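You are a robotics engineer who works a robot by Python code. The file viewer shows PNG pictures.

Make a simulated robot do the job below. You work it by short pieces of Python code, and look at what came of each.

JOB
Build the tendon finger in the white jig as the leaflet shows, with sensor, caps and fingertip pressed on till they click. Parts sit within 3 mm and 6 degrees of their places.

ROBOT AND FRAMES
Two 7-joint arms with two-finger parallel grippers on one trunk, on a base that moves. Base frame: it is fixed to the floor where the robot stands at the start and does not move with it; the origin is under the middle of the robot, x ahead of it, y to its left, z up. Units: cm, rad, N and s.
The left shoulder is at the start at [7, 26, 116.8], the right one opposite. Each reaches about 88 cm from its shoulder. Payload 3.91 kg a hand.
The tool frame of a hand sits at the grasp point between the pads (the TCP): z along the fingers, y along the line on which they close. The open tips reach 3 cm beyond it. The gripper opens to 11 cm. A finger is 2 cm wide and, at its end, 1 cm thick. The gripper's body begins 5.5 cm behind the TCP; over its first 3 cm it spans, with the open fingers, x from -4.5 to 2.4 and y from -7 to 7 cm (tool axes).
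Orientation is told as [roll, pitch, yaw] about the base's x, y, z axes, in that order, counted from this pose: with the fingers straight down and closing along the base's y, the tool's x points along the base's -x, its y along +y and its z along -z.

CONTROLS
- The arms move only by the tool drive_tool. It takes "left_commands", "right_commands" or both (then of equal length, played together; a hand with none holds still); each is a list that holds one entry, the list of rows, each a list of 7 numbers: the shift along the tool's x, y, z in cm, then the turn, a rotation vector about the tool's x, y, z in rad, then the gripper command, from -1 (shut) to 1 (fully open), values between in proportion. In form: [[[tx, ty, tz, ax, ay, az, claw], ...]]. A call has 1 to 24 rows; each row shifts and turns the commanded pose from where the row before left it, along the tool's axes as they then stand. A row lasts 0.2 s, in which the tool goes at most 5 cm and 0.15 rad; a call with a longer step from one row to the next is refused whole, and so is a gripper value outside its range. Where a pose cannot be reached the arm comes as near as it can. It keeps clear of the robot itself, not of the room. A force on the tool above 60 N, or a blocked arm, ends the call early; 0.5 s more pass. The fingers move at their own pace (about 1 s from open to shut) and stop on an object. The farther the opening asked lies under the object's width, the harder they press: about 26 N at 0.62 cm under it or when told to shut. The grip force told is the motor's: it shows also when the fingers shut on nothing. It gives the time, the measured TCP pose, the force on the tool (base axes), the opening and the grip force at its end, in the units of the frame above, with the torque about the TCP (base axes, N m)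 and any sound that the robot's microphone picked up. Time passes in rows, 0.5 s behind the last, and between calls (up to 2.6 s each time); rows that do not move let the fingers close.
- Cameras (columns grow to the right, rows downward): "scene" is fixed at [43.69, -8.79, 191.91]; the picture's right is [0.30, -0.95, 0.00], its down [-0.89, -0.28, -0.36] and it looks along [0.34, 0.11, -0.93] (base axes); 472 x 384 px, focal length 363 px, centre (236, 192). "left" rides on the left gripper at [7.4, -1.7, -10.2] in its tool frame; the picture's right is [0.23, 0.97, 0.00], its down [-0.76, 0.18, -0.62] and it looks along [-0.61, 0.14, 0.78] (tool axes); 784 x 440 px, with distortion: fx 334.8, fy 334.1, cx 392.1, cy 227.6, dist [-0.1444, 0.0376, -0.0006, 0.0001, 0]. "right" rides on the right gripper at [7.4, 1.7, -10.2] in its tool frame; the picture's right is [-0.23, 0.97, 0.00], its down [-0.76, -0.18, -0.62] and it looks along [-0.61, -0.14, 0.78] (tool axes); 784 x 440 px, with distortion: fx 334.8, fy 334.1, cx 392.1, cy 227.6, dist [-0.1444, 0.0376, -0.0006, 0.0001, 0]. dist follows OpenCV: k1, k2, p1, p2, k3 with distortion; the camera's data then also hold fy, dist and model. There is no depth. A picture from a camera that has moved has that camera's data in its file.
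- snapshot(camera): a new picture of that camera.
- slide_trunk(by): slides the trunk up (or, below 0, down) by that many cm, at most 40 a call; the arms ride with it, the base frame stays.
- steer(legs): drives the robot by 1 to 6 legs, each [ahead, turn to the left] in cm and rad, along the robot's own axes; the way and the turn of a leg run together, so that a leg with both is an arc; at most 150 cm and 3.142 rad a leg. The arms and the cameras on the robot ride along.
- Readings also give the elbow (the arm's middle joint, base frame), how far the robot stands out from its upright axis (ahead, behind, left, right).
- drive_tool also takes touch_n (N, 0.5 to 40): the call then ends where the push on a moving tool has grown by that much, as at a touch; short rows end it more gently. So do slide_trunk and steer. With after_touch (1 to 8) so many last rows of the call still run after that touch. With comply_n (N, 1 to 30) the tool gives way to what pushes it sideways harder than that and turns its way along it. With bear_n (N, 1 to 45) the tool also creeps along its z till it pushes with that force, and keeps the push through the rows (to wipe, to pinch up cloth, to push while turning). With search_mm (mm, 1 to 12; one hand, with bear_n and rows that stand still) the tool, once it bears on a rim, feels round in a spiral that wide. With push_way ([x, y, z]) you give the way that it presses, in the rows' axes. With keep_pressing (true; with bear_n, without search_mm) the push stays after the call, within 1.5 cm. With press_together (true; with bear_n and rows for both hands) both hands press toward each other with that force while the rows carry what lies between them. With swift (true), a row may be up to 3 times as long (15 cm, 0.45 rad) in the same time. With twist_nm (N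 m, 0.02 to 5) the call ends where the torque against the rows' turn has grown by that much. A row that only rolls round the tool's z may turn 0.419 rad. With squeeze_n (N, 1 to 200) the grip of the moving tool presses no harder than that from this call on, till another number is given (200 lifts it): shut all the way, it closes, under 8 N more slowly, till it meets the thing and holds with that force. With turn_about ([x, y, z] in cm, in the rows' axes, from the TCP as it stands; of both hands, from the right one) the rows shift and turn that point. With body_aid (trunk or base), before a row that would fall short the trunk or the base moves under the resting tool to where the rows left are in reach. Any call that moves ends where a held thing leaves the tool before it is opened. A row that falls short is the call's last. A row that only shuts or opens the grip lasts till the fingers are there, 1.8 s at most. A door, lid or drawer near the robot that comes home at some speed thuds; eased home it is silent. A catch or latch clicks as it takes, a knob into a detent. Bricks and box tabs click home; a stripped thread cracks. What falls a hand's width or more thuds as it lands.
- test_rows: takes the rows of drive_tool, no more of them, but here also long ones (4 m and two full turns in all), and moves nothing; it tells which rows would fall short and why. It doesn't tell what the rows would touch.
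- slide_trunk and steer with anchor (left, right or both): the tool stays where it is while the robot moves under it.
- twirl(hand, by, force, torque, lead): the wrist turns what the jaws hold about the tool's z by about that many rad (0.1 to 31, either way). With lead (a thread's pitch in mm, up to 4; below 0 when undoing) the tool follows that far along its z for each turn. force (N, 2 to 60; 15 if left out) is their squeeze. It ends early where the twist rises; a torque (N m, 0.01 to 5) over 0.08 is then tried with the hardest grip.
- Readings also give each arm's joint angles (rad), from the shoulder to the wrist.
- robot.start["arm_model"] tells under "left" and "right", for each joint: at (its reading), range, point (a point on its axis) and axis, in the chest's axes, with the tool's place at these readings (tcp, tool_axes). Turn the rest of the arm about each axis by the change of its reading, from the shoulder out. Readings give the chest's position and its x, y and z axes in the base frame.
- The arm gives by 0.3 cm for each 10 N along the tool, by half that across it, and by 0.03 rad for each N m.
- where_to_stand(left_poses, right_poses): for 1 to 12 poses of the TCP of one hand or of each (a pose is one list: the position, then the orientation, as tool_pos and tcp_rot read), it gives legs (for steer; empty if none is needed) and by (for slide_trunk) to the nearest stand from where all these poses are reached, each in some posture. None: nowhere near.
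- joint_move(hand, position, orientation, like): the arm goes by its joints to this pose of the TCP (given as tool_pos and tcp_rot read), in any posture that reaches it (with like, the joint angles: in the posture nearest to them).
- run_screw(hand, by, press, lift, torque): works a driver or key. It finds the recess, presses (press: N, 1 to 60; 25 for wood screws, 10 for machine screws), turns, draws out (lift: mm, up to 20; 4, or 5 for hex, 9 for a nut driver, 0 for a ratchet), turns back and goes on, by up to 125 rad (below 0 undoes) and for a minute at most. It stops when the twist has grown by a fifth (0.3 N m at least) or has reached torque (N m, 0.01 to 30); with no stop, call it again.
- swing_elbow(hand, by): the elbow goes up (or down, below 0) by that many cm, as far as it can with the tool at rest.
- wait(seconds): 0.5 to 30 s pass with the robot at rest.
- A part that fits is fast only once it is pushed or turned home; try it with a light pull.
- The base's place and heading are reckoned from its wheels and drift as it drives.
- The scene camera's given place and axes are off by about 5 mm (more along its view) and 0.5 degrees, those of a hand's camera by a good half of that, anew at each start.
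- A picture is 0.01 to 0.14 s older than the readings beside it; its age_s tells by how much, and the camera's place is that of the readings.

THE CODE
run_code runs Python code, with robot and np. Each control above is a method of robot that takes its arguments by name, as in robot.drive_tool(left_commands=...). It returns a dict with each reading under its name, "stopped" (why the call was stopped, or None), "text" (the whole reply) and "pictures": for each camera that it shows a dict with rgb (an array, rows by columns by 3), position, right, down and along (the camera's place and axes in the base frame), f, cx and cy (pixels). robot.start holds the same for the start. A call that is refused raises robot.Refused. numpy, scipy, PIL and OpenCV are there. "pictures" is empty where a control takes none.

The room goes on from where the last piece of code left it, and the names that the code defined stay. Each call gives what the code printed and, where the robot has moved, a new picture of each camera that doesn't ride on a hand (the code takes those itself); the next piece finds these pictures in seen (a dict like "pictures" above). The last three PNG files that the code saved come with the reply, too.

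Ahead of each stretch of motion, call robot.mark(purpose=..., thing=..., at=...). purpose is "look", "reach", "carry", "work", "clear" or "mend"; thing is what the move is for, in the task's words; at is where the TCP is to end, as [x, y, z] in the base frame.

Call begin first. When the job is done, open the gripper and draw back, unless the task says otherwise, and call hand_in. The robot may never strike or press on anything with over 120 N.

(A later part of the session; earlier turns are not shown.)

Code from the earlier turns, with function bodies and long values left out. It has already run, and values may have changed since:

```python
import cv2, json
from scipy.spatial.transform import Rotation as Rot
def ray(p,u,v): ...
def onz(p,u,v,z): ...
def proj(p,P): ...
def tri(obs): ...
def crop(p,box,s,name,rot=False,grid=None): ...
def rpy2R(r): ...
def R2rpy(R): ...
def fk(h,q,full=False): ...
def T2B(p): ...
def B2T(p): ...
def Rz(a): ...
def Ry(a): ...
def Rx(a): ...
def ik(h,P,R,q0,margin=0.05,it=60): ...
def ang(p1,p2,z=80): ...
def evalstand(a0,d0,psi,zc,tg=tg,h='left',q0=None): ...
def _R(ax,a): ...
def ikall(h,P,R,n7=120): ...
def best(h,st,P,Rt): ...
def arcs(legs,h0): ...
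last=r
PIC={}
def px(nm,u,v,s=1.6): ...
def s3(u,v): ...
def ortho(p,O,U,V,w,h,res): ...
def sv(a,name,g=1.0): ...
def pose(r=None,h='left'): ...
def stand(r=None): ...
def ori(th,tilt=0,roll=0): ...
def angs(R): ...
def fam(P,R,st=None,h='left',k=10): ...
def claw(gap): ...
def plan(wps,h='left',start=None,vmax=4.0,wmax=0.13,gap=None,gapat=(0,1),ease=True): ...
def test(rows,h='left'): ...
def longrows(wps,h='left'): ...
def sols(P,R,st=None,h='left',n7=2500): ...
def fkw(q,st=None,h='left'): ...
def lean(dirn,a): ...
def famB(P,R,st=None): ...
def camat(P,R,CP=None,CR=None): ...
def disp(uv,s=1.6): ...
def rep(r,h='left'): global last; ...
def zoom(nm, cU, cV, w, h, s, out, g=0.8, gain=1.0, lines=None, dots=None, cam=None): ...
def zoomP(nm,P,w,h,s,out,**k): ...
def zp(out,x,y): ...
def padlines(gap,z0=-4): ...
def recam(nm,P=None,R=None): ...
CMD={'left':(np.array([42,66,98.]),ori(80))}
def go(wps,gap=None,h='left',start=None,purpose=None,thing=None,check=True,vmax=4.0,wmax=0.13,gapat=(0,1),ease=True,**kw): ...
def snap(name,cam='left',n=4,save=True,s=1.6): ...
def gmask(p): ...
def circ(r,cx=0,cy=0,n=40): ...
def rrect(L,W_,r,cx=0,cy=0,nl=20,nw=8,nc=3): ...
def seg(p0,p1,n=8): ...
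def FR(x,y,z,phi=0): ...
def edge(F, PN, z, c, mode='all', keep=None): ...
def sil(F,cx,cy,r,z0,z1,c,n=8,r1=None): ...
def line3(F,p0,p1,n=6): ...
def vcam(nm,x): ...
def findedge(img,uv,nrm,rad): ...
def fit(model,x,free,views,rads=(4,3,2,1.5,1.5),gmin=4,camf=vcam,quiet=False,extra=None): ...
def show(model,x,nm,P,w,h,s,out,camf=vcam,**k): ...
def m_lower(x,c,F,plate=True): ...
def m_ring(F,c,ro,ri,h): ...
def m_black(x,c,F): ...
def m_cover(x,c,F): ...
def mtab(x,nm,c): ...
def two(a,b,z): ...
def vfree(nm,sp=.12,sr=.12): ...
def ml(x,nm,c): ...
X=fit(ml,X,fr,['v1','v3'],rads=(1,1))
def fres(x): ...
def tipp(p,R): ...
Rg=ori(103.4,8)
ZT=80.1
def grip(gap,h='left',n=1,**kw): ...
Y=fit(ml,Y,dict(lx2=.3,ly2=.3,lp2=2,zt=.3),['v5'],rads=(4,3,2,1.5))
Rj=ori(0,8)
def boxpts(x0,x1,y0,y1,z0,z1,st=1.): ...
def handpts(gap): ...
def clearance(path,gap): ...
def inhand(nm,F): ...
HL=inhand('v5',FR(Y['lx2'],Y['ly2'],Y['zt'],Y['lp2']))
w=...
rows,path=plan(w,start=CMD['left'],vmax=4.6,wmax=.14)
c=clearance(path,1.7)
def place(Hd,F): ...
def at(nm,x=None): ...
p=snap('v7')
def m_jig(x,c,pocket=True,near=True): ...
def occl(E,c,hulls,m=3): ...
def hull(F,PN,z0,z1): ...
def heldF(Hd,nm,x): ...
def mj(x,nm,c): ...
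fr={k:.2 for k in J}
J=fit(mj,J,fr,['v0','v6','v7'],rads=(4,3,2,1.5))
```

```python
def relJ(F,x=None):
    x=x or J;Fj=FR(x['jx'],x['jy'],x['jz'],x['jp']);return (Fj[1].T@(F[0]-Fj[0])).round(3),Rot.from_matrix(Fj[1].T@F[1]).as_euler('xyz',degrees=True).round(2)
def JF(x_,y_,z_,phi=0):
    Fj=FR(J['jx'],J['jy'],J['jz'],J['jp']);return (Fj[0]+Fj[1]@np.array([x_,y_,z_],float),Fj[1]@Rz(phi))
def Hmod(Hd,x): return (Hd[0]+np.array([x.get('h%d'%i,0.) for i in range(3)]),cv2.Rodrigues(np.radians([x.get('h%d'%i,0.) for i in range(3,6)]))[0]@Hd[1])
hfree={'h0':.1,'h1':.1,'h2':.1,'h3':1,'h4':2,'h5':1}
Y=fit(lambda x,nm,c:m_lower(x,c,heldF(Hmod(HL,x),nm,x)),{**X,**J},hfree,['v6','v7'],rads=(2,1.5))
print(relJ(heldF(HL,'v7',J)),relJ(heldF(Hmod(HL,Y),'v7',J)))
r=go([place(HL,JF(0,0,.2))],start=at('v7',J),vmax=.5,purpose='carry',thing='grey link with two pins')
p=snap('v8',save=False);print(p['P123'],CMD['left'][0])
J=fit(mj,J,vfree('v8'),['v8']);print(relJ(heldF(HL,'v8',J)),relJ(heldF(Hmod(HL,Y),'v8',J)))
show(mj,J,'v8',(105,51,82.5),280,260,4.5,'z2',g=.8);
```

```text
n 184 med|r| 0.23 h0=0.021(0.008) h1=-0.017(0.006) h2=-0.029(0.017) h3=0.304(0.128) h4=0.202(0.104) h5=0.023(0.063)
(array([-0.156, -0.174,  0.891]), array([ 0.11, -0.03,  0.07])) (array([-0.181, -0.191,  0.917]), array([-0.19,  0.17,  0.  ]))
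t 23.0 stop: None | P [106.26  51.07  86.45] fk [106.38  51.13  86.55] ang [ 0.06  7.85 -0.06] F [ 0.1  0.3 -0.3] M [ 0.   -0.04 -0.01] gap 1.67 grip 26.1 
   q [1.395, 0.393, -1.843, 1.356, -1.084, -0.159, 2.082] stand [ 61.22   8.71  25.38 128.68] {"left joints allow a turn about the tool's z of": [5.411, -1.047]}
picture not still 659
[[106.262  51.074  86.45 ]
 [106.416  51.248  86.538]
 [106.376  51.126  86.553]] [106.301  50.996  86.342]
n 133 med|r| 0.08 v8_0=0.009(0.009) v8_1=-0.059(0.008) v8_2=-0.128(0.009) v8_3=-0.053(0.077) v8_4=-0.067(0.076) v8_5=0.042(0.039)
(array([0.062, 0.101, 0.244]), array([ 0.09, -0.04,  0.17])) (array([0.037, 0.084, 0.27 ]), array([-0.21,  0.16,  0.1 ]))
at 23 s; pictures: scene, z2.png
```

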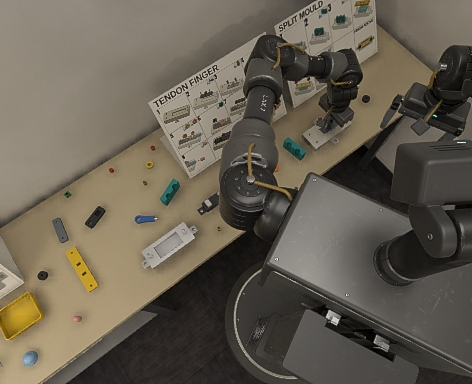

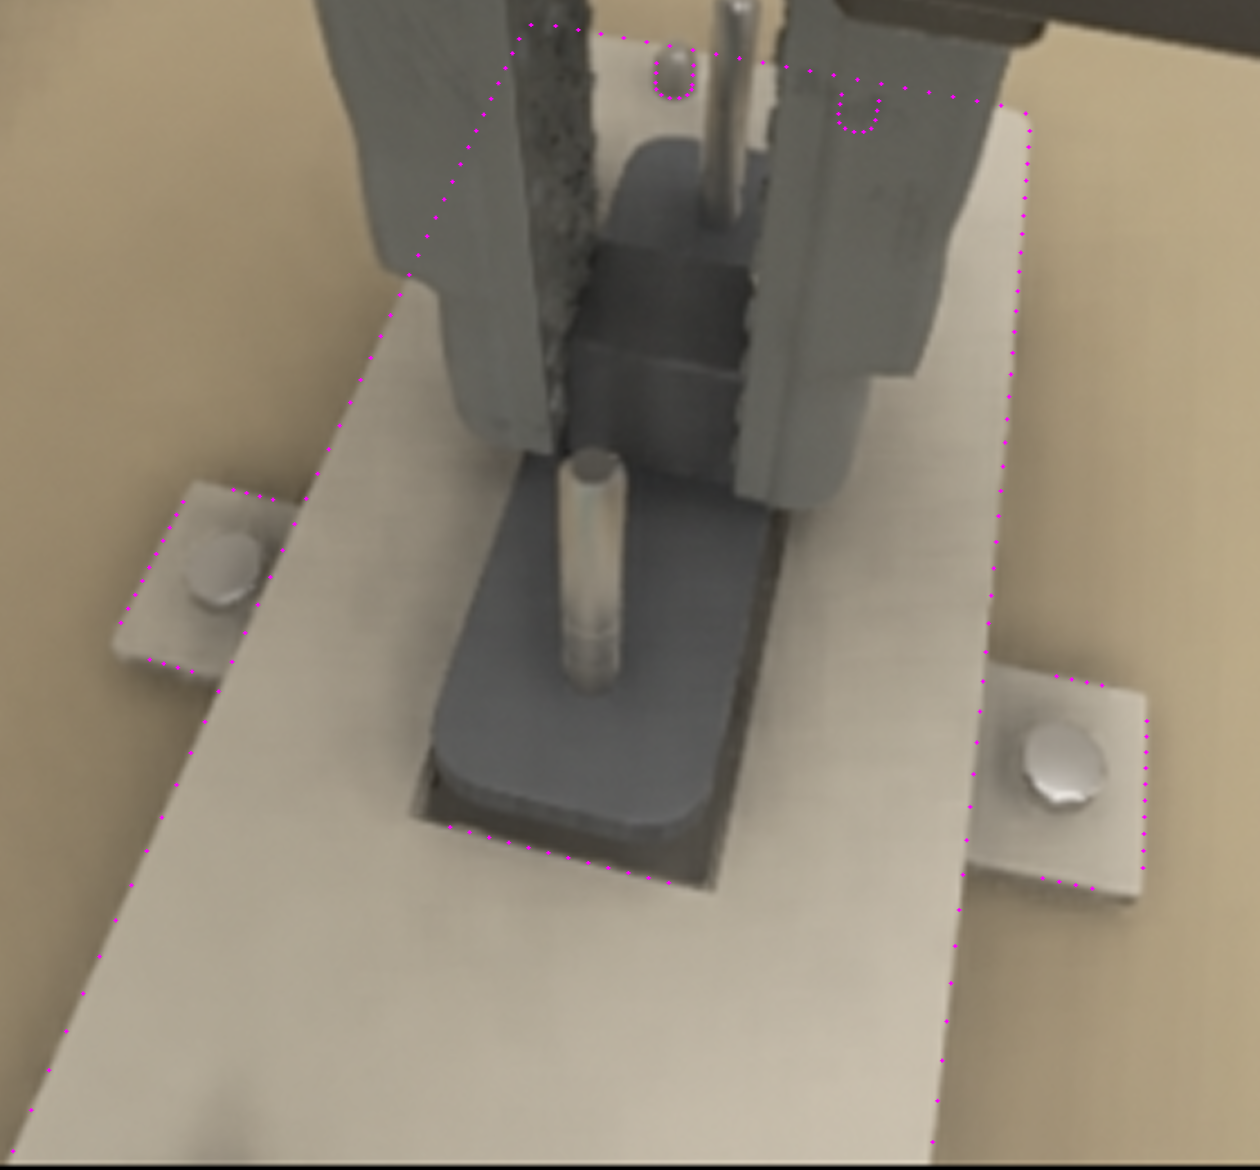

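```python
p=snap('v9',save=False);print(p['P123'])
J=fit(mj,J,vfree('v9'),['v9']);print(relJ(heldF(HL,'v9',J)))
r=rep(robot.wait(seconds=0.5))
p=snap('v10',save=False);print(p['P123'])
J=fit(mj,J,vfree('v10'),['v10']);print(relJ(heldF(HL,'v10',J)))
```

```text
picture not still 692
[[106.262  51.074  86.45 ]
 [106.416  51.248  86.538]
 [106.376  51.126  86.553]]
n 132 med|r| 0.07 v9_0=0.008(0.009) v9_1=-0.059(0.008) v9_2=-0.128(0.009) v9_3=-0.057(0.077) v9_4=-0.076(0.076) v9_5=0.042(0.039)
(array([0.062, 0.101, 0.244]), array([ 0.08, -0.05,  0.17]))
t 23.5 stop: None | P [106.25  51.05  86.45] fk [106.35  51.04  86.55] ang [0.   7.85 0.06] F [0.5 0.1 0. ] M [0.02 0.   0.01] gap 1.67 grip 26.1 
   q [1.395, 0.393, -1.843, 1.358, -1.084, -0.159, 2.082] stand [ 61.22   8.7   25.38 128.68] {'left_mean force': [-0.15, 0.18, -0.22], 'right_mean force': [-0.1, 0.24, -0.07]}
[[106.252  51.054  86.45 ]
 [106.401  51.241  86.54 ]
 [106.348  51.044  86.554]]
n 132 med|r| 0.09 v10_0=0.009(0.009) v10_1=-0.046(0.008) v10_2=-0.131(0.009) v10_3=-0.089(0.078) v10_4=-0.069(0.075) v10_5=0.038(0.040)
(array([0.044, 0.08 , 0.242]), array([ 0.11, -0.05,  0.13]))
at 24 s; pictures: scene
```

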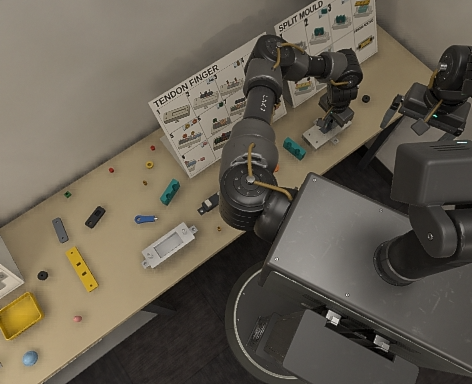

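```python
r=go([place(HL,JF(0.01,0.02,.1)),place(HL,JF(0.01,0.02,-.75))],start=at('v10',J),vmax=.2,ease=False,touch_n=5,purpose='carry',thing='grey link with two pins')
p=snap('v11',save=False);print(p['P123'])
J=fit(mj,J,vfree('v11'),['v11']);print(relJ(heldF(HL,'v11',J)))
Y=fit(lambda x,nm,c:m_lower(x,c,heldF(Hmod(HL,x),nm,x)),{**X,**J},hfree,['v11'],rads=(3,2,1.5));print(relJ(heldF(Hmod(HL,Y),'v11',J)))
show(mj,J,'v11',(105,51,82.5),280,260,4.5,'z2',g=.8);
```

```text
t 25.8 stop: stopped in row 6 (left hand): the force on the tool changed by as much as was asked; the commanded pose now lies on the row's line, as far along as the tool got | P [106.24  51.09  85.76] fk [106.26  51.02  85.88] ang [ 0.    8.02 -0.29] F [ 0.2 -2.3  0.5] M [-0.09  0.   -0.02] gap 1.67 grip 25.5 
   q [1.389, 0.391, -1.864, 1.349, -1.058, -0.152, 2.077] stand [ 61.28   8.63  25.38 128.8 ] {"left joints allow a turn about the tool's z of": [5.411, -1.047], 'stopped in row 6 (left hand)': "the force on the tool changed by as much as was asked; the commanded pose now lies on the row's line, as far along as the tool got"}
[[106.237  51.092  85.76 ]
 [106.347  51.168  85.703]
 [106.264  51.024  85.882]]
n 119 med|r| 0.09 v11_0=-0.044(0.012) v11_1=-0.037(0.007) v11_2=-0.046(0.009) v11_3=-0.023(0.076) v11_4=-0.044(0.083) v11_5=-0.004(0.039)
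(array([-0.051,  0.051, -0.405]), array([-0.17, -0.18,  0.02]))
n 92 med|r| 0.33 h0=-0.013(0.013) h1=-0.004(0.009) h2=-0.005(0.029) h3=0.112(0.210) h4=-0.052(0.181) h5=0.078(0.100)
(array([-0.039,  0.047, -0.398]), array([-0.27, -0.23, -0.07]))
at 26 s; pictures: scene, z2.png
```

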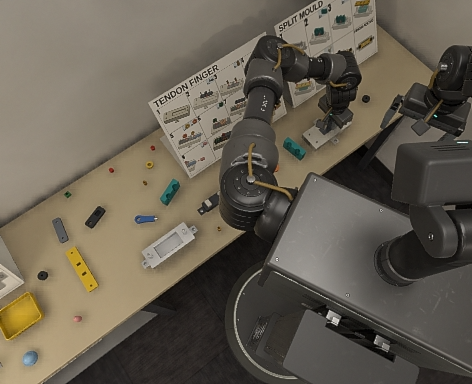

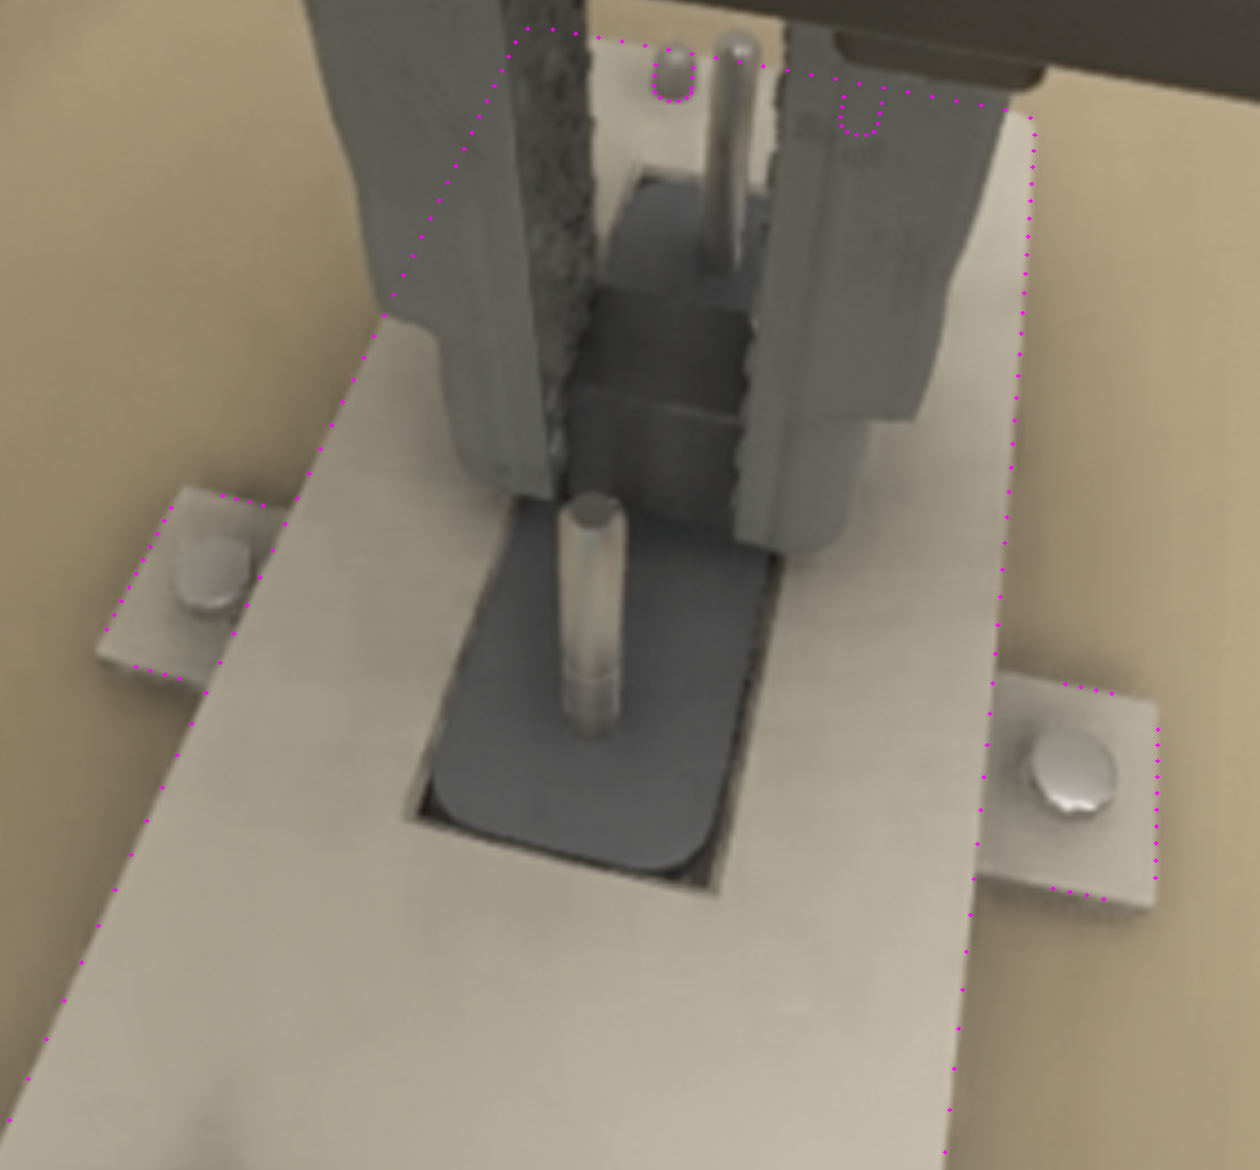

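```python
robot.mark(purpose='clear',thing='grey link with two pins',at=T2B(CMD['left'][0]).round(1).tolist())
grip(3.2)
p=snap('v12',save=False)
def mjl(x,nm,c):
    F=JF(x['Lx'],x['Ly'],x['Lz'],x['Lp']);return m_jig(x,c,pocket=False)+m_lower(x,c,F,plate=False)+[edge(F,rrect(x['lL'],x['lW'],x['lr']),x['lh'],c,keep=lambda P,N:np.abs(N[:,0]*N[:,1])>.1)]
J={**X,**J};J.update(Lx=-.04,Ly=.04,Lz=-.42,Lp=0)
J=fit(mjl,J,{**vfree('v12'),'Lx':.1,'Ly':.1,'Lz':.1,'Lp':1},['v12'])
def cor(th1,th2,th3): return [((49,63.5,92),lean(105,8)@ori(th1)),((58,61.5,92),lean(88,10)@ori(th2)),((70,60,92),lean(62,8)@ori(th3))]
def safe(w,gap,start=None,lim=1.0,**k):
    rows,path=plan(w,start=start or CMD['left'],**k);c=clearance(path,gap);print(len(rows),c)
    assert min(c['leaf'],c['wall'],c['leaf2'],c['leaf3'])>lim
s0=at('v12',J)
w=[tipp((106.5,51,86.3),Rj),((99,52.5,91),ori(1,5)),((86,56,91.8),ori(5,0))]+cor(45,30,16)[::-1]+[((44.8,70,90),ori(57)),tipp((43.95,72.85,83.6),ori(60))]
safe(w,3.2,s0,vmax=4.6,wmax=.14)
r=go(w,start=s0,vmax=4.6,wmax=.14,purpose='reach',thing='first brass bush')
p=snap('v13');print(p['P123'],CMD['left'][0])
mb=lambda x,nm,c:m_ring(FR(x['b1x'],x['b1y'],x['zt']),c,x['bro'],x['bri'],x['buh'])
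Y=fit(mb,X,dict(b1x=.3,b1y=.3),['v13'],rads=(8,5,3,2,1.5))
show(mb,Y,'v13',(43.95,72.85,81),140,140,6,'z1');
```

```text
t 26.5 stop: None | P [106.19  51.24  85.65] fk [106.08  51.27  85.78] ang [ 0.06  7.73 -0.23] F [ 0.2 -0.3  0.2] M [0.04 0.   0.03] gap 3.18 grip 0.1 
   q [1.388, 0.393, -1.866, 1.349, -1.056, -0.152, 2.075] stand [ 61.26   8.68  25.5  128.8 ] {'left_mean force': [-0.23, -0.91, 0.73], 'right_mean force': [-0.31, 0.08, 0.08], "left joints allow a turn about the tool's z of": [5.411, -1.047]}
picture not still 694
n 207 med|r| 0.17 v12_0=-0.008(0.011) v12_1=-0.045(0.006) v12_2=-0.073(0.008) v12_3=-0.057(0.068) v12_4=-0.190(0.065) v12_5=-0.017(0.043) Lx=-0.076(0.022) Ly=0.031(0.007) Lz=-0.385(0.029) Lp=-0.011(0.091)
19 {'leaf': 3.0, 'leaf2': 11.9, 'leaf3': 38.0, 'wall': 6.9, 'table': 3.5}
t 30.8 stop: None | P [43.92 72.93 86.53] fk [44.07 72.92 86.53] ang [59.7   0.11 -0.17] F [ 1.   0.3 -0.4] M [-0.02 -0.01  0.03] gap 3.18 grip 0.1 
   q [1.506, 1.991, -2.169, 1.843, -0.925, -0.138, 1.967] stand [ 61.27   8.74  25.38 128.32] {"left joints allow a turn about the tool's z of": [5.061, -1.047]}
picture not still 689
[[43.924 72.934 86.53 ]
 [44.075 72.984 86.497]
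 [44.067 72.921 86.528]] [43.95 72.85 86.6 ]
n 83 med|r| 0.25 b1x=43.944(0.005) b1y=72.730(0.005)
at 31 s; pictures: scene, v13.png, z1.png
```

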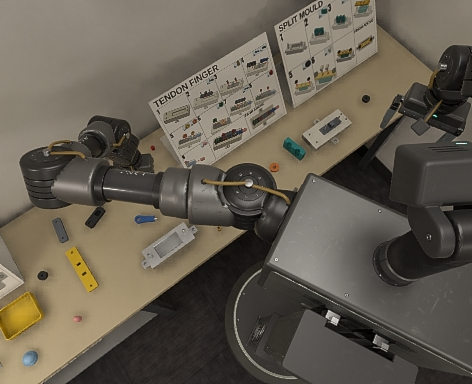

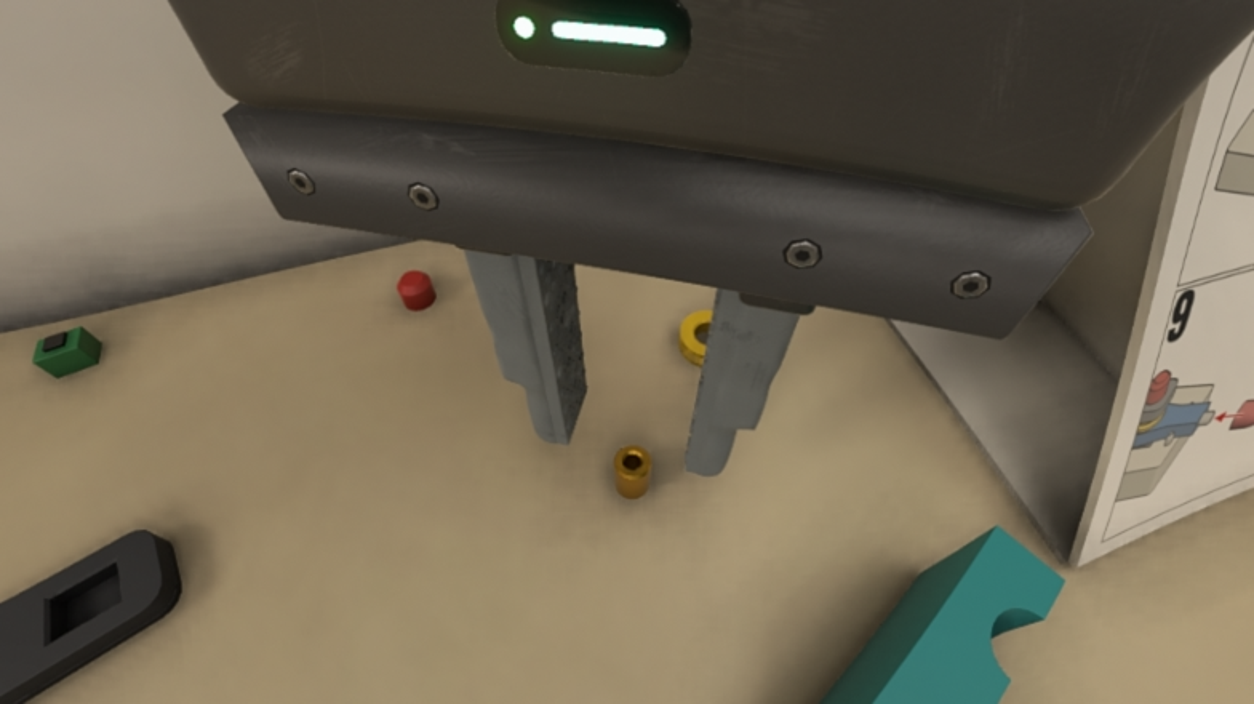

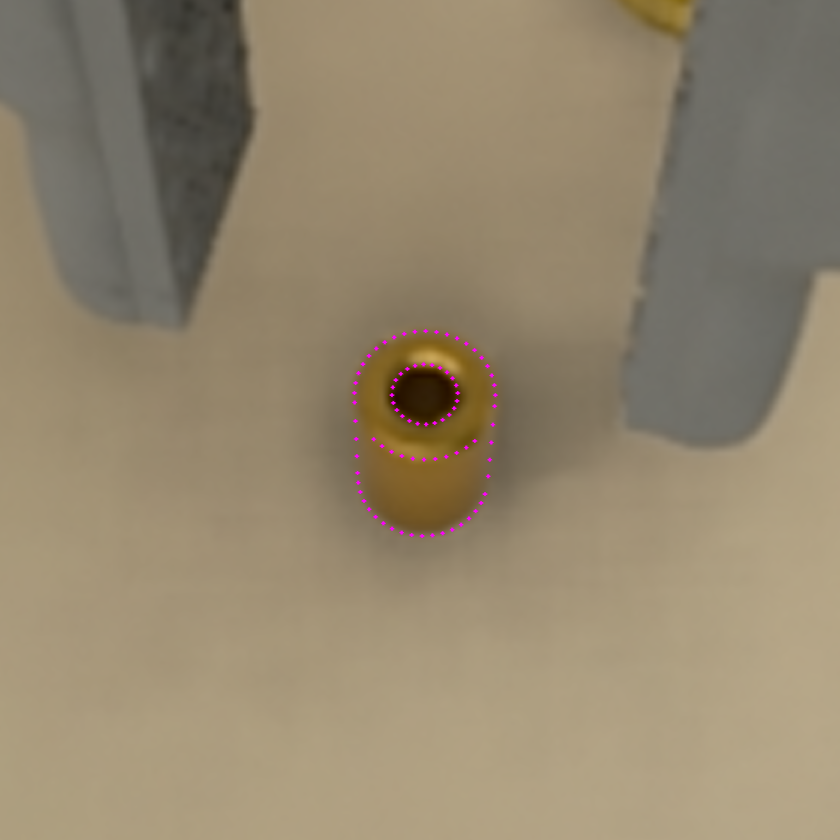

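```python
def snap(name,cam='left',n=4,save=True,s=1.6):
    rs=[robot.snapshot(camera=cam) for i in range(n+2)][2:]
    ims=[x['pictures'][cam]['rgb'].astype(float) for x in rs]
    p=dict(rs[-1]['pictures'][cam]);p['rgb']=np.mean(ims,0)
    mv=(np.abs(cv2.blur(ims[0]/ims[0].mean()-ims[-1]/ims[-1].mean(),(3,3))).max(2)[:340]>0.15).sum()
    if mv>5: print('picture not still',mv)
    p['last']={k:v for k,v in last.items() if k!='pictures'}
    for k in('position','right','down','along'): p[k]=B2T(p[k])
    PIC[name]=p
    if cam=='left': recam(name);p['cmd']=CMD['left'];print(name,'P',p['P'].round(2),'cmd',CMD['left'][0].round(2))
    if save: crop(p,(0,0,p['rgb'].shape[1],p['rgb'].shape[0]),s,name+'.png',rot=cam!='scene')
    return p
def tipx(p,R,x=0.): return (np.array(p,float)-3*R[:,2]-x*R[:,0],R)
r=go([tipx((Y['b1x'],Y['b1y'],ZT+.55),ori(60),.2)],start=at('v13'),gap=2.6,vmax=1.5,purpose='reach',thing='first brass bush')
p=snap('v14',save=False)
Y=fit(mb,Y,dict(b1x=.3,b1y=.3),['v14'],rads=(8,5,3,2,1.5));H=inhand('v14',FR(Y['b1x'],Y['b1y'],ZT,60));print(H[0])
if abs(H[0][1])<.25 and abs(H[0][0]-.2)<.35:
    grip(0);p=snap('v15',save=False)
    Y=fit(mb,Y,dict(b1x=.3,b1y=.3),['v15'],rads=(5,3,2,1.5));H=inhand('v15',FR(Y['b1x'],Y['b1y'],ZT,60));print(H[0])
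    show(mb,Y,'v15',(43.95,72.85,81),100,100,8,'z1',g=.6)
zoom('v13',42,220,70,60,12,'z2',g=.6);
```

```text
t 31.9 stop: None | P [44.11 72.9  83.73] fk [44.15 72.97 83.64] ang [59.7  -0.23 -0.11] F [-0.4 -0.6 -0.2] M [-0.02 -0.03 -0.01] gap 2.48 grip 0.0 
   q [1.541, 1.934, -2.313, 1.787, -0.813, -0.138, 1.963] stand [ 61.27   8.73  25.38 128.31] {"left joints allow a turn about the tool's z of": [5.061, -1.222]}
v14 P [44.15 72.95 83.66] cmd [44.04 72.9  83.65]
n 87 med|r| 0.26 b1x=43.953(0.005) b1y=72.711(0.005)
[0.293 0.056 3.565]
t 32.5 stop: None | P [44.04 72.96 83.76] fk [44.11 73.01 83.71] ang [59.7  -0.23 -0.11] F [-0.6 -0.2 -0.3] M [ 0.03 -0.03  0.  ] gap 1.09 grip 26.5 
   q [1.539, 1.934, -2.309, 1.787, -0.817, -0.138, 1.963] stand [ 61.27   8.75  25.38 128.31] {'left_mean force': [0.17, -0.2, 0.03], 'right_mean force': [0.03, 0.49, 0.02], "left joints allow a turn about the tool's z of": [5.061, -1.222]}
v15 P [44.13 73.02 83.71] cmd [44.04 72.9  83.65]
n 47 med|r| 0.11 b1x=43.980(0.007) b1y=72.728(0.006)
[ 0.312 -0.017  3.612]
at 33 s; pictures: scene, z1.png, z2.png
```

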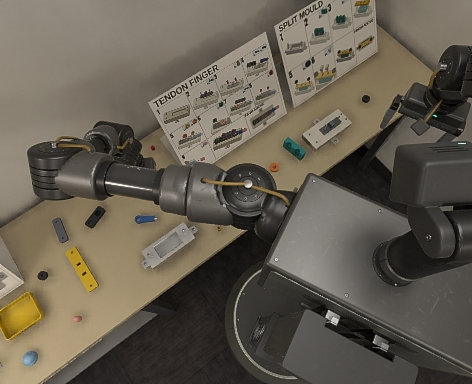

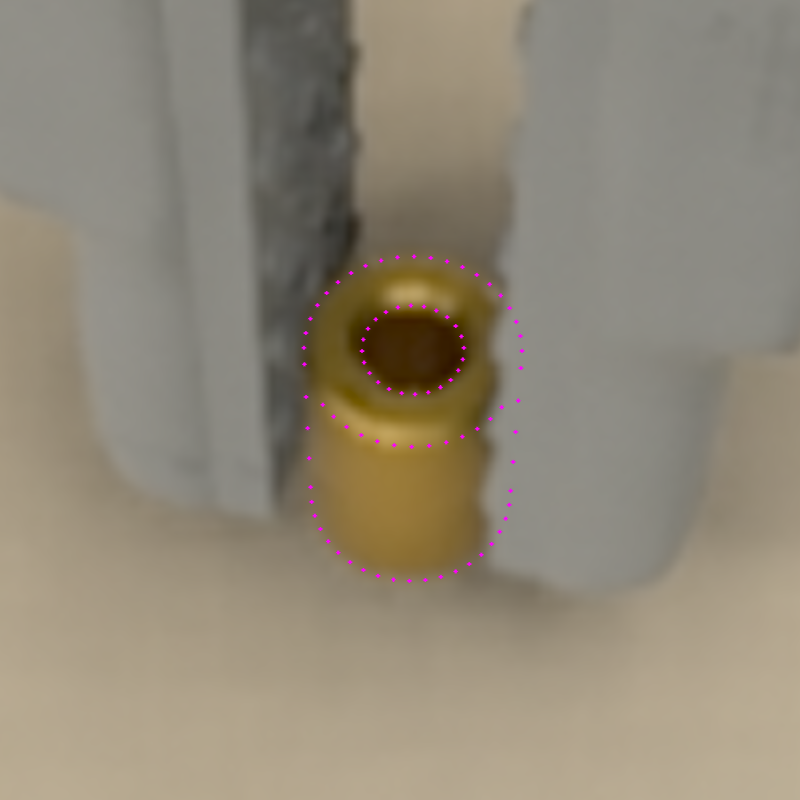

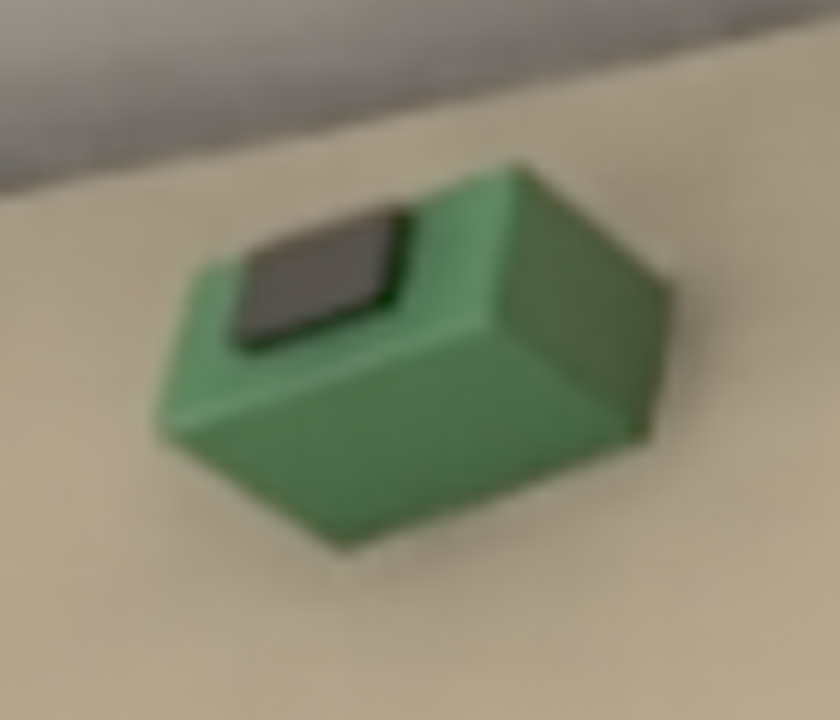

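```python
HB=(H[0],np.eye(3)@ori(0).T)
HB=(H[0],H[1])
def LF(x_,y_,z_,phi=0,x=None):
    x=x or J;F=JF(x['Lx'],x['Ly'],x['Lz'],x['Lp']);return (F[0]+F[1]@np.array([x_,y_,z_],float),F[1]@Rz(phi))
def rel(F,G): return (G[1].T@(F[0]-G[0])).round(3),Rot.from_matrix(G[1].T@F[1]).as_euler('xyz',degrees=True).round(2)
PF=J['ps']/2+J['po'];PN_=-J['ps']/2+J['po'];PH=J['ph']
w=[tipp((44.1,72.8,83.5),ori(60)),((45.5,68.5,90.8),ori(55))]+cor(45,30,16)+[((86,56,91.8),ori(5,0)),((103,51.4,91.3),ori(0)),place(HB,LF(PF,0,PH+.7))]
safe(w,1.2,at('v15'),vmax=4.6,wmax=.14)
r=go(w,start=at('v15'),vmax=4.6,wmax=.14,purpose='carry',thing='first brass bush')
p=snap('v16')
def cylhull(F,r,z0,z1): return hull(F,circ(r,n=16),z0,z1)
def mjb(x,nm,c): return occl(mjl(x,nm,c),c,[cylhull(heldF(HB,nm,x),.6,0,1.7)]) if nm not in('v12',) else mjl(x,nm,c)
J=fit(mjb,J,vfree('v16'),['v16'])
mh=lambda x,nm,c:m_ring(heldF(Hmod(HB,x),nm,x),c,x['bro'],x['bri'],x['buh'])
Y=fit(mh,J,dict(h0=.1,h1=.1),['v16'],rads=(3,2,1.5))
print(rel(heldF(HB,'v16',J),LF(PF,0,PH)),rel(heldF(Hmod(HB,Y),'v16',J),LF(PF,0,PH)))
show(lambda x,nm,c:mjb(x,nm,c)+mh(x,nm,c),Y,'v16',(108,51,83.5),220,220,5,'z1',g=.8);
```

```text
20 {'leaf': 3.2, 'leaf2': 13.0, 'leaf3': 38.1, 'wall': 6.8, 'table': 2.2}
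t 36.9 stop: None | P [109.74  50.87  90.13] fk [109.96  50.71  90.16] ang [ 0.11 -0.23  0.06] F [-0.3  0.9  0. ] M [ 0.02 -0.02 -0.02] gap 1.09 grip 26.0 
   q [1.497, 0.197, -1.944, 1.045, -1.201, 0.129, 2.012] stand [ 61.29   8.61  25.38 128.75] {"left joints allow a turn about the tool's z of": [5.411, -1.222]}
v16 P [109.87  50.82  90.12] cmd [109.93  51.03  90.06]
n 174 med|r| 0.10 v16_0=-0.008(0.011) v16_1=0.020(0.011) v16_2=-0.082(0.015) v16_3=-0.031(0.074) v16_4=-0.136(0.085) v16_5=0.026(0.047)
n 47 med|r| 0.29 h0=0.009(0.006) h1=-0.010(0.010)
(array([-0.058, -0.191,  0.677]), array([ 0.11, -0.07,  0.52])) (array([-0.067, -0.202,  0.677]), array([ 0.11, -0.07,  0.52]))
at 37 s; pictures: scene, v16.png, z1.png
```

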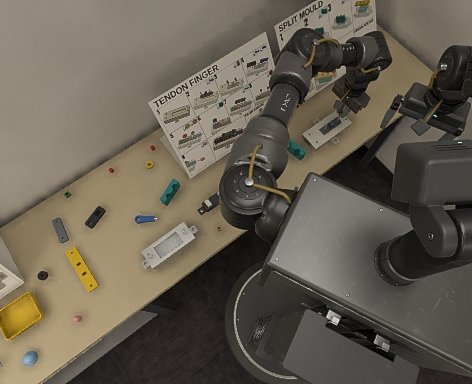

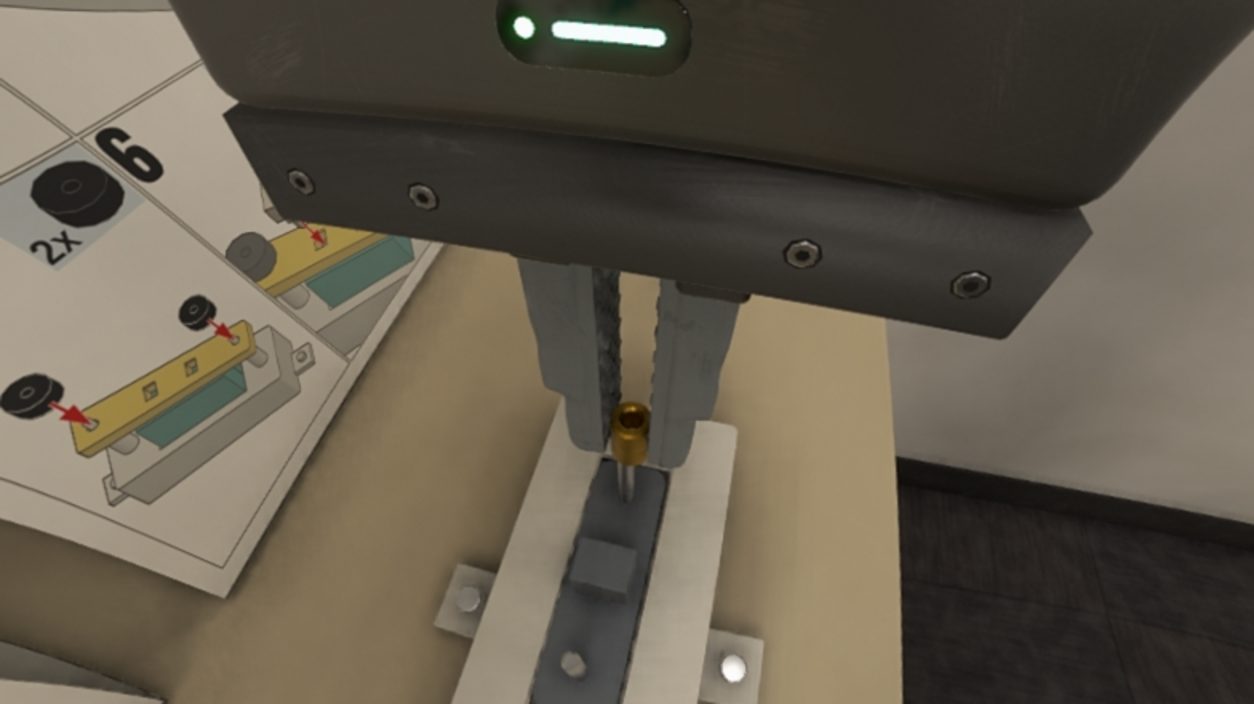

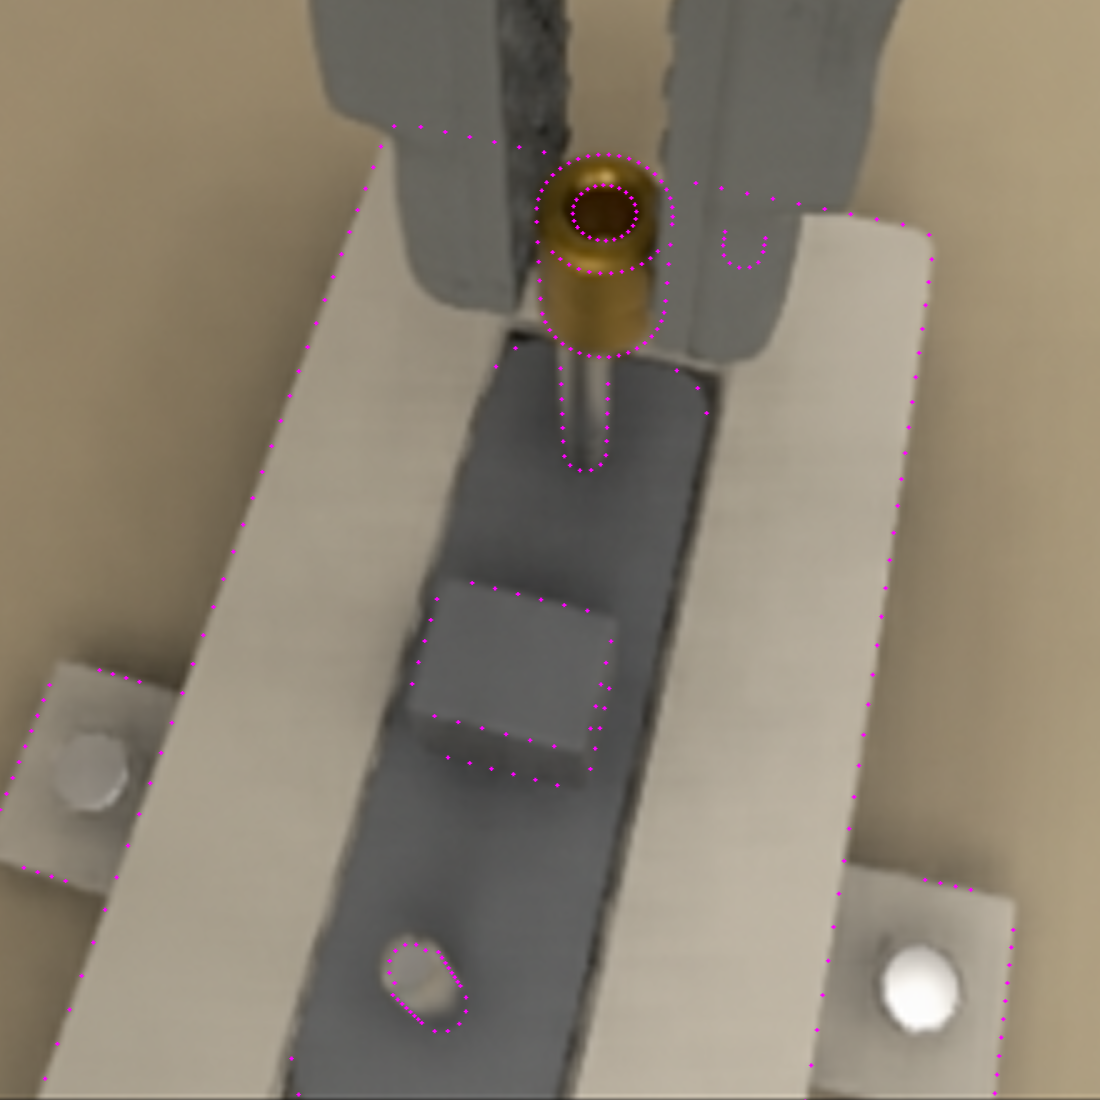

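```python
NV=[16]
def look(model,save=False,rads=(4,3,2,1.5),more={}):
    global J
    NV[0]+=1;nm='v%d'%NV[0];snap(nm,save=save);J=fit(model,J,{**vfree(nm),**more},[nm],rads=rads);return nm
def nudge(d,dphi=0,vmax=.3,**kw):
    P,R=CMD['left'];ds=np.atleast_2d(d)
    return go([(P+np.array(d_,float),Rz(dphi)@R) for d_ in ds],vmax=vmax,**kw)
nudge((.04,.14,-.52),purpose='carry',thing='first brass bush')
nm=look(mjb);print(rel(heldF(HB,nm,J),LF(PF,0,PH)))
show(lambda x,nm,c:mjb(x,nm,c)+mh(x,nm,c),J,nm,(109.5,51,85),110,110,8,'z1',g=.7);
```

```text
t 37.8 stop: None | P [109.8   51.08  89.45] fk [109.88  51.05  89.47] ang [ 0.11 -0.23  0.06] F [-1.1  0.4 -0.3] M [-0.01  0.03  0.01] gap 1.09 grip 25.6 
   q [1.485, 0.195, -1.95, 1.026, -1.192, 0.129, 2.0] stand [ 61.26   8.63  25.38 128.75] {"left joints allow a turn about the tool's z of": [5.411, -1.222]}
picture not still 75
v17 P [109.86  51.09  89.44] cmd [109.97  51.17  89.54]
n 164 med|r| 0.13 v17_0=-0.007(0.010) v17_1=0.038(0.011) v17_2=-0.066(0.014) v17_3=-0.046(0.075) v17_4=-0.090(0.082) v17_5=0.020(0.047)
(array([-0.072,  0.1  ,  0.021]), array([ 0.1 , -0.08,  0.55]))
at 38 s; pictures: scene, z1.png
```

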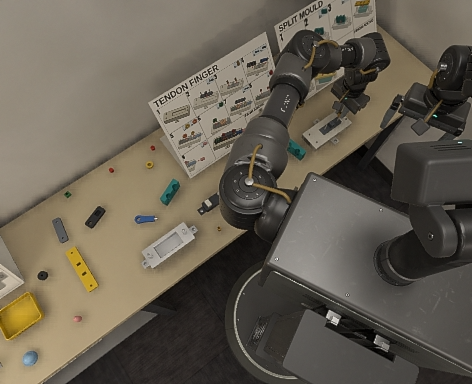

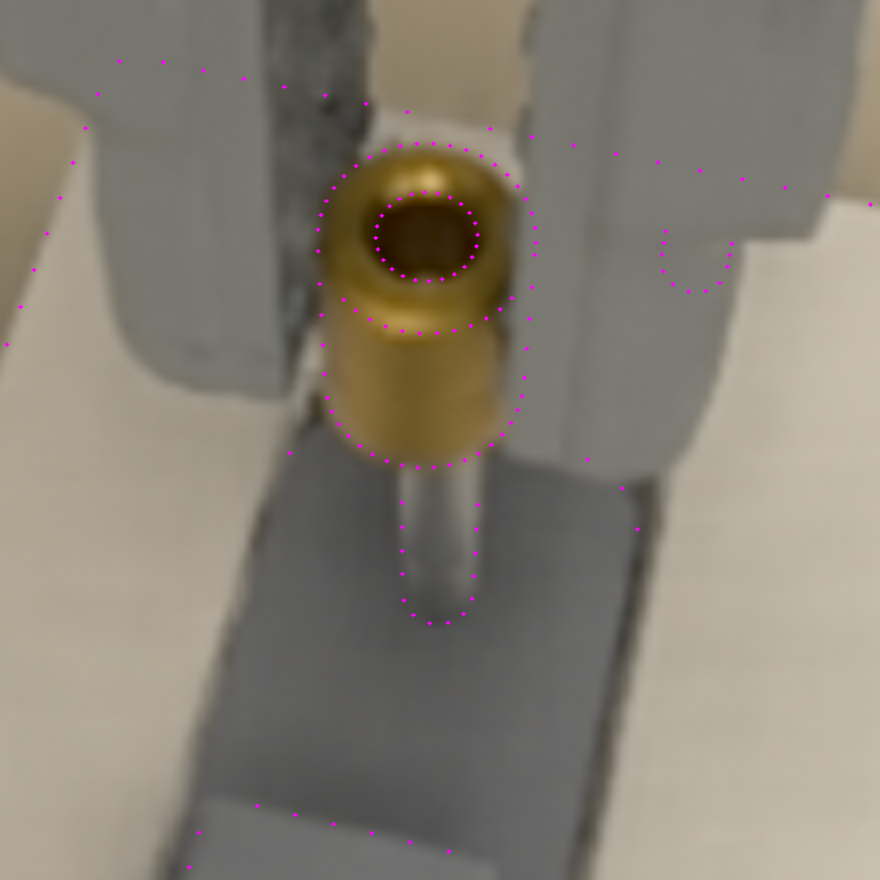

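```python
nudge([(.06,-.08,-.08),(.06,-.08,-.5),(.06,-.08,-3.6)],vmax=.3,touch_n=5,purpose='carry',thing='first brass bush')
nm=look(mjb);print(rel(heldF(HB,nm,J),LF(PF,0,J['lh'])))
show(lambda x,nm,c:mjb(x,nm,c)+mh(x,nm,c),J,nm,(109.5,51,84),140,140,7,'z1',g=.7);
```

```text
t 41.4 stop: stopped in row 15 (left hand): the force on the tool changed by as much as was asked; the commanded pose now lies on the row's line, as far along as the tool got | P [110.05  50.97  86.22] fk [110.01  50.97  86.08] ang [ 0.11 -0.23  0.06] F [-0.6  0.2  0.2] M [-0.02 -0.02 -0.01] gap 1.09 grip 25.8 
   q [1.422, 0.161, -1.97, 0.932, -1.147, 0.127, 1.957] stand [ 61.26   8.62  25.38 128.75] {"left joints allow a turn about the tool's z of": [5.236, -1.396], 'stopped in row 15 (left hand)': "the force on the tool changed by as much as was asked; the commanded pose now lies on the row's line, as far along as the tool got"}
v18 P [110.07  50.99  86.15] cmd [110.05  50.97  86.22]
n 154 med|r| 0.16 v18_0=-0.116(0.005) v18_1=0.038(0.006) v18_2=-0.108(0.011) v18_3=-0.108(0.065) v18_4=-0.265(0.092) v18_5=0.006(0.051)
(array([ 0.045, -0.007,  0.061]), array([ 0.03, -0.24,  0.5 ]))
at 41 s; pictures: scene, z1.png
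```

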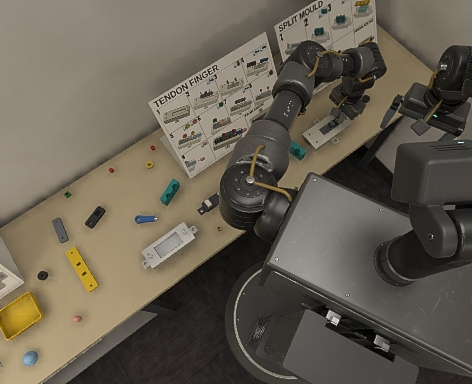

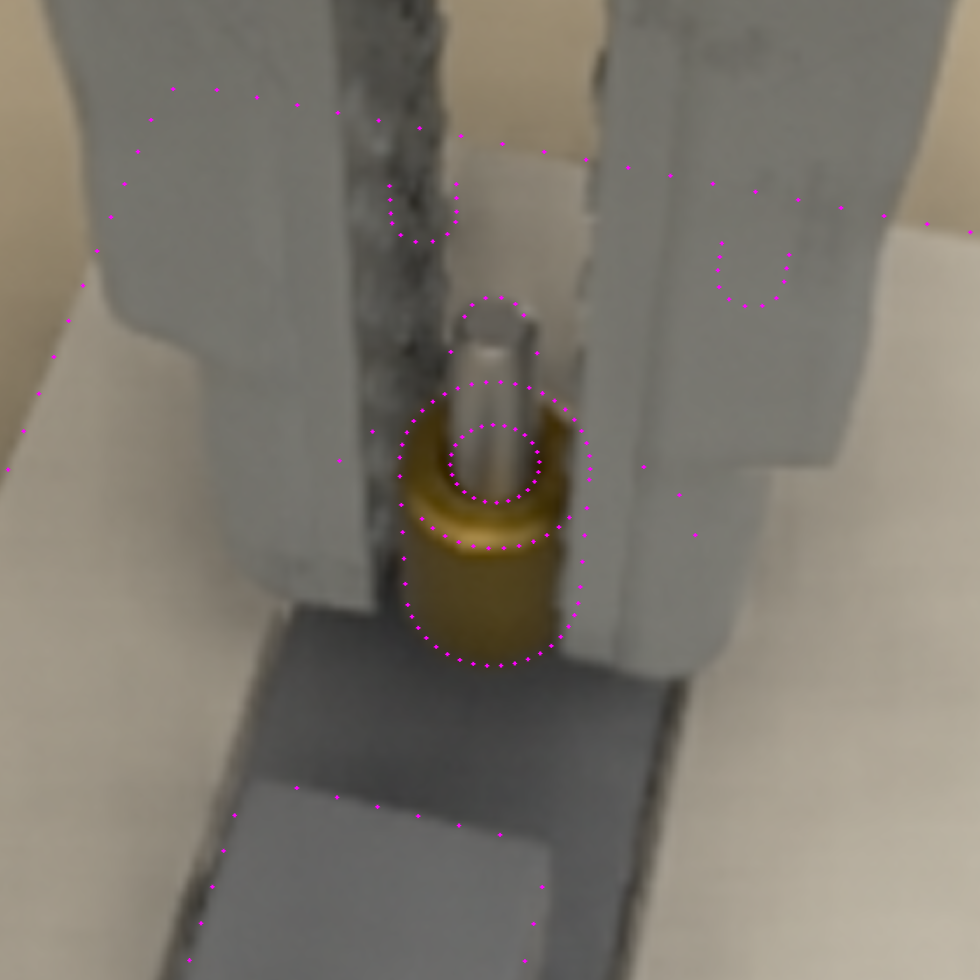

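```python
robot.mark(purpose='clear',thing='first brass bush',at=T2B(CMD['left'][0]+[0,0,10]).round(1).tolist())
grip(2.8)
def mjl1(x,nm,c): return occl(mjl(x,nm,c),c,[cylhull(LF(PF,0,x['lh'],x=x),.6,0,1.0)],1)+m_ring(LF(PF,0,x['lh'],x=x),c,x['bro'],x['bri'],x['buh'])
nm=look(mjl1,rads=(6,4,3,2,1.5))
def trunk(by,**k):
    r=rep(robot.slide_trunk(by=by,**k))
    if not k: CMD['left']=(CMD['left'][0]+[0,0,by],CMD['left'][1])
    return r
CMD['left']=at(nm,J);trunk(10)
nm=look(mjl1,save=True)
Rb=ori(10)
w=[((92,48.5,93.5),ori(0)),((70,45.2,89.5),ori(5)),tipp((54.1,45.1,83.8),Rb)]
test(longrows(w+[tipp((54.1,45.1,80.6),Rb),tipp((54.1,45.1,84),Rb),((70,45.2,89.5),ori(5)),((92,49,91),ori(0)),((103.9,51,90),ori(0)),((103.9,51,86),ori(0))]));
```

```text
t 42.0 stop: None | P [110.09  51.04  86.11] fk [110.    50.84  86.08] ang [ 0.11 -0.23  0.06] F [-0.6 -0.5 -0.3] M [0.   0.   0.01] gap 2.78 grip 0.0 
   q [1.422, 0.161, -1.969, 0.937, -1.147, 0.124, 1.96] stand [ 61.27   8.62  25.38 128.75] {'left_mean force': [0.35, 0.02, 0.3], 'right_mean force': [0.09, -0.4, -0.17], "left joints allow a turn about the tool's z of": [5.236, -1.396]}
v19 P [110.05  50.96  86.06] cmd [110.05  50.97  86.22]
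n 258 med|r| 0.26 v19_0=-0.147(0.005) v19_1=0.011(0.005) v19_2=-0.065(0.009) v19_3=-0.158(0.061) v19_4=-0.086(0.080) v19_5=0.092(0.046)
t 43.7 stop: None | P [109.97  51.01  96.02] fk [110.11  50.95  96.1 ] ang [ 0.11 -0.23 -0.06] F [ 0.5 -0.2  0. ] M [-0.01  0.01  0.  ] gap 2.78 grip 0.0 
   q [1.421, 0.161, -1.969, 0.934, -1.145, 0.124, 1.957] stand [ 61.33   8.68  25.38 138.82] {}
v20 P [110.04  51.03  96.01] cmd [109.91  50.97  96.  ]
n 273 med|r| 0.26 v20_0=-0.151(0.022) v20_1=-0.024(0.020) v20_2=-0.107(0.022) v20_3=-0.037(0.082) v20_4=-0.303(0.099) v20_5=-0.061(0.059)
9 every row is in reach
at 44 s; pictures: scene, v20.png
```

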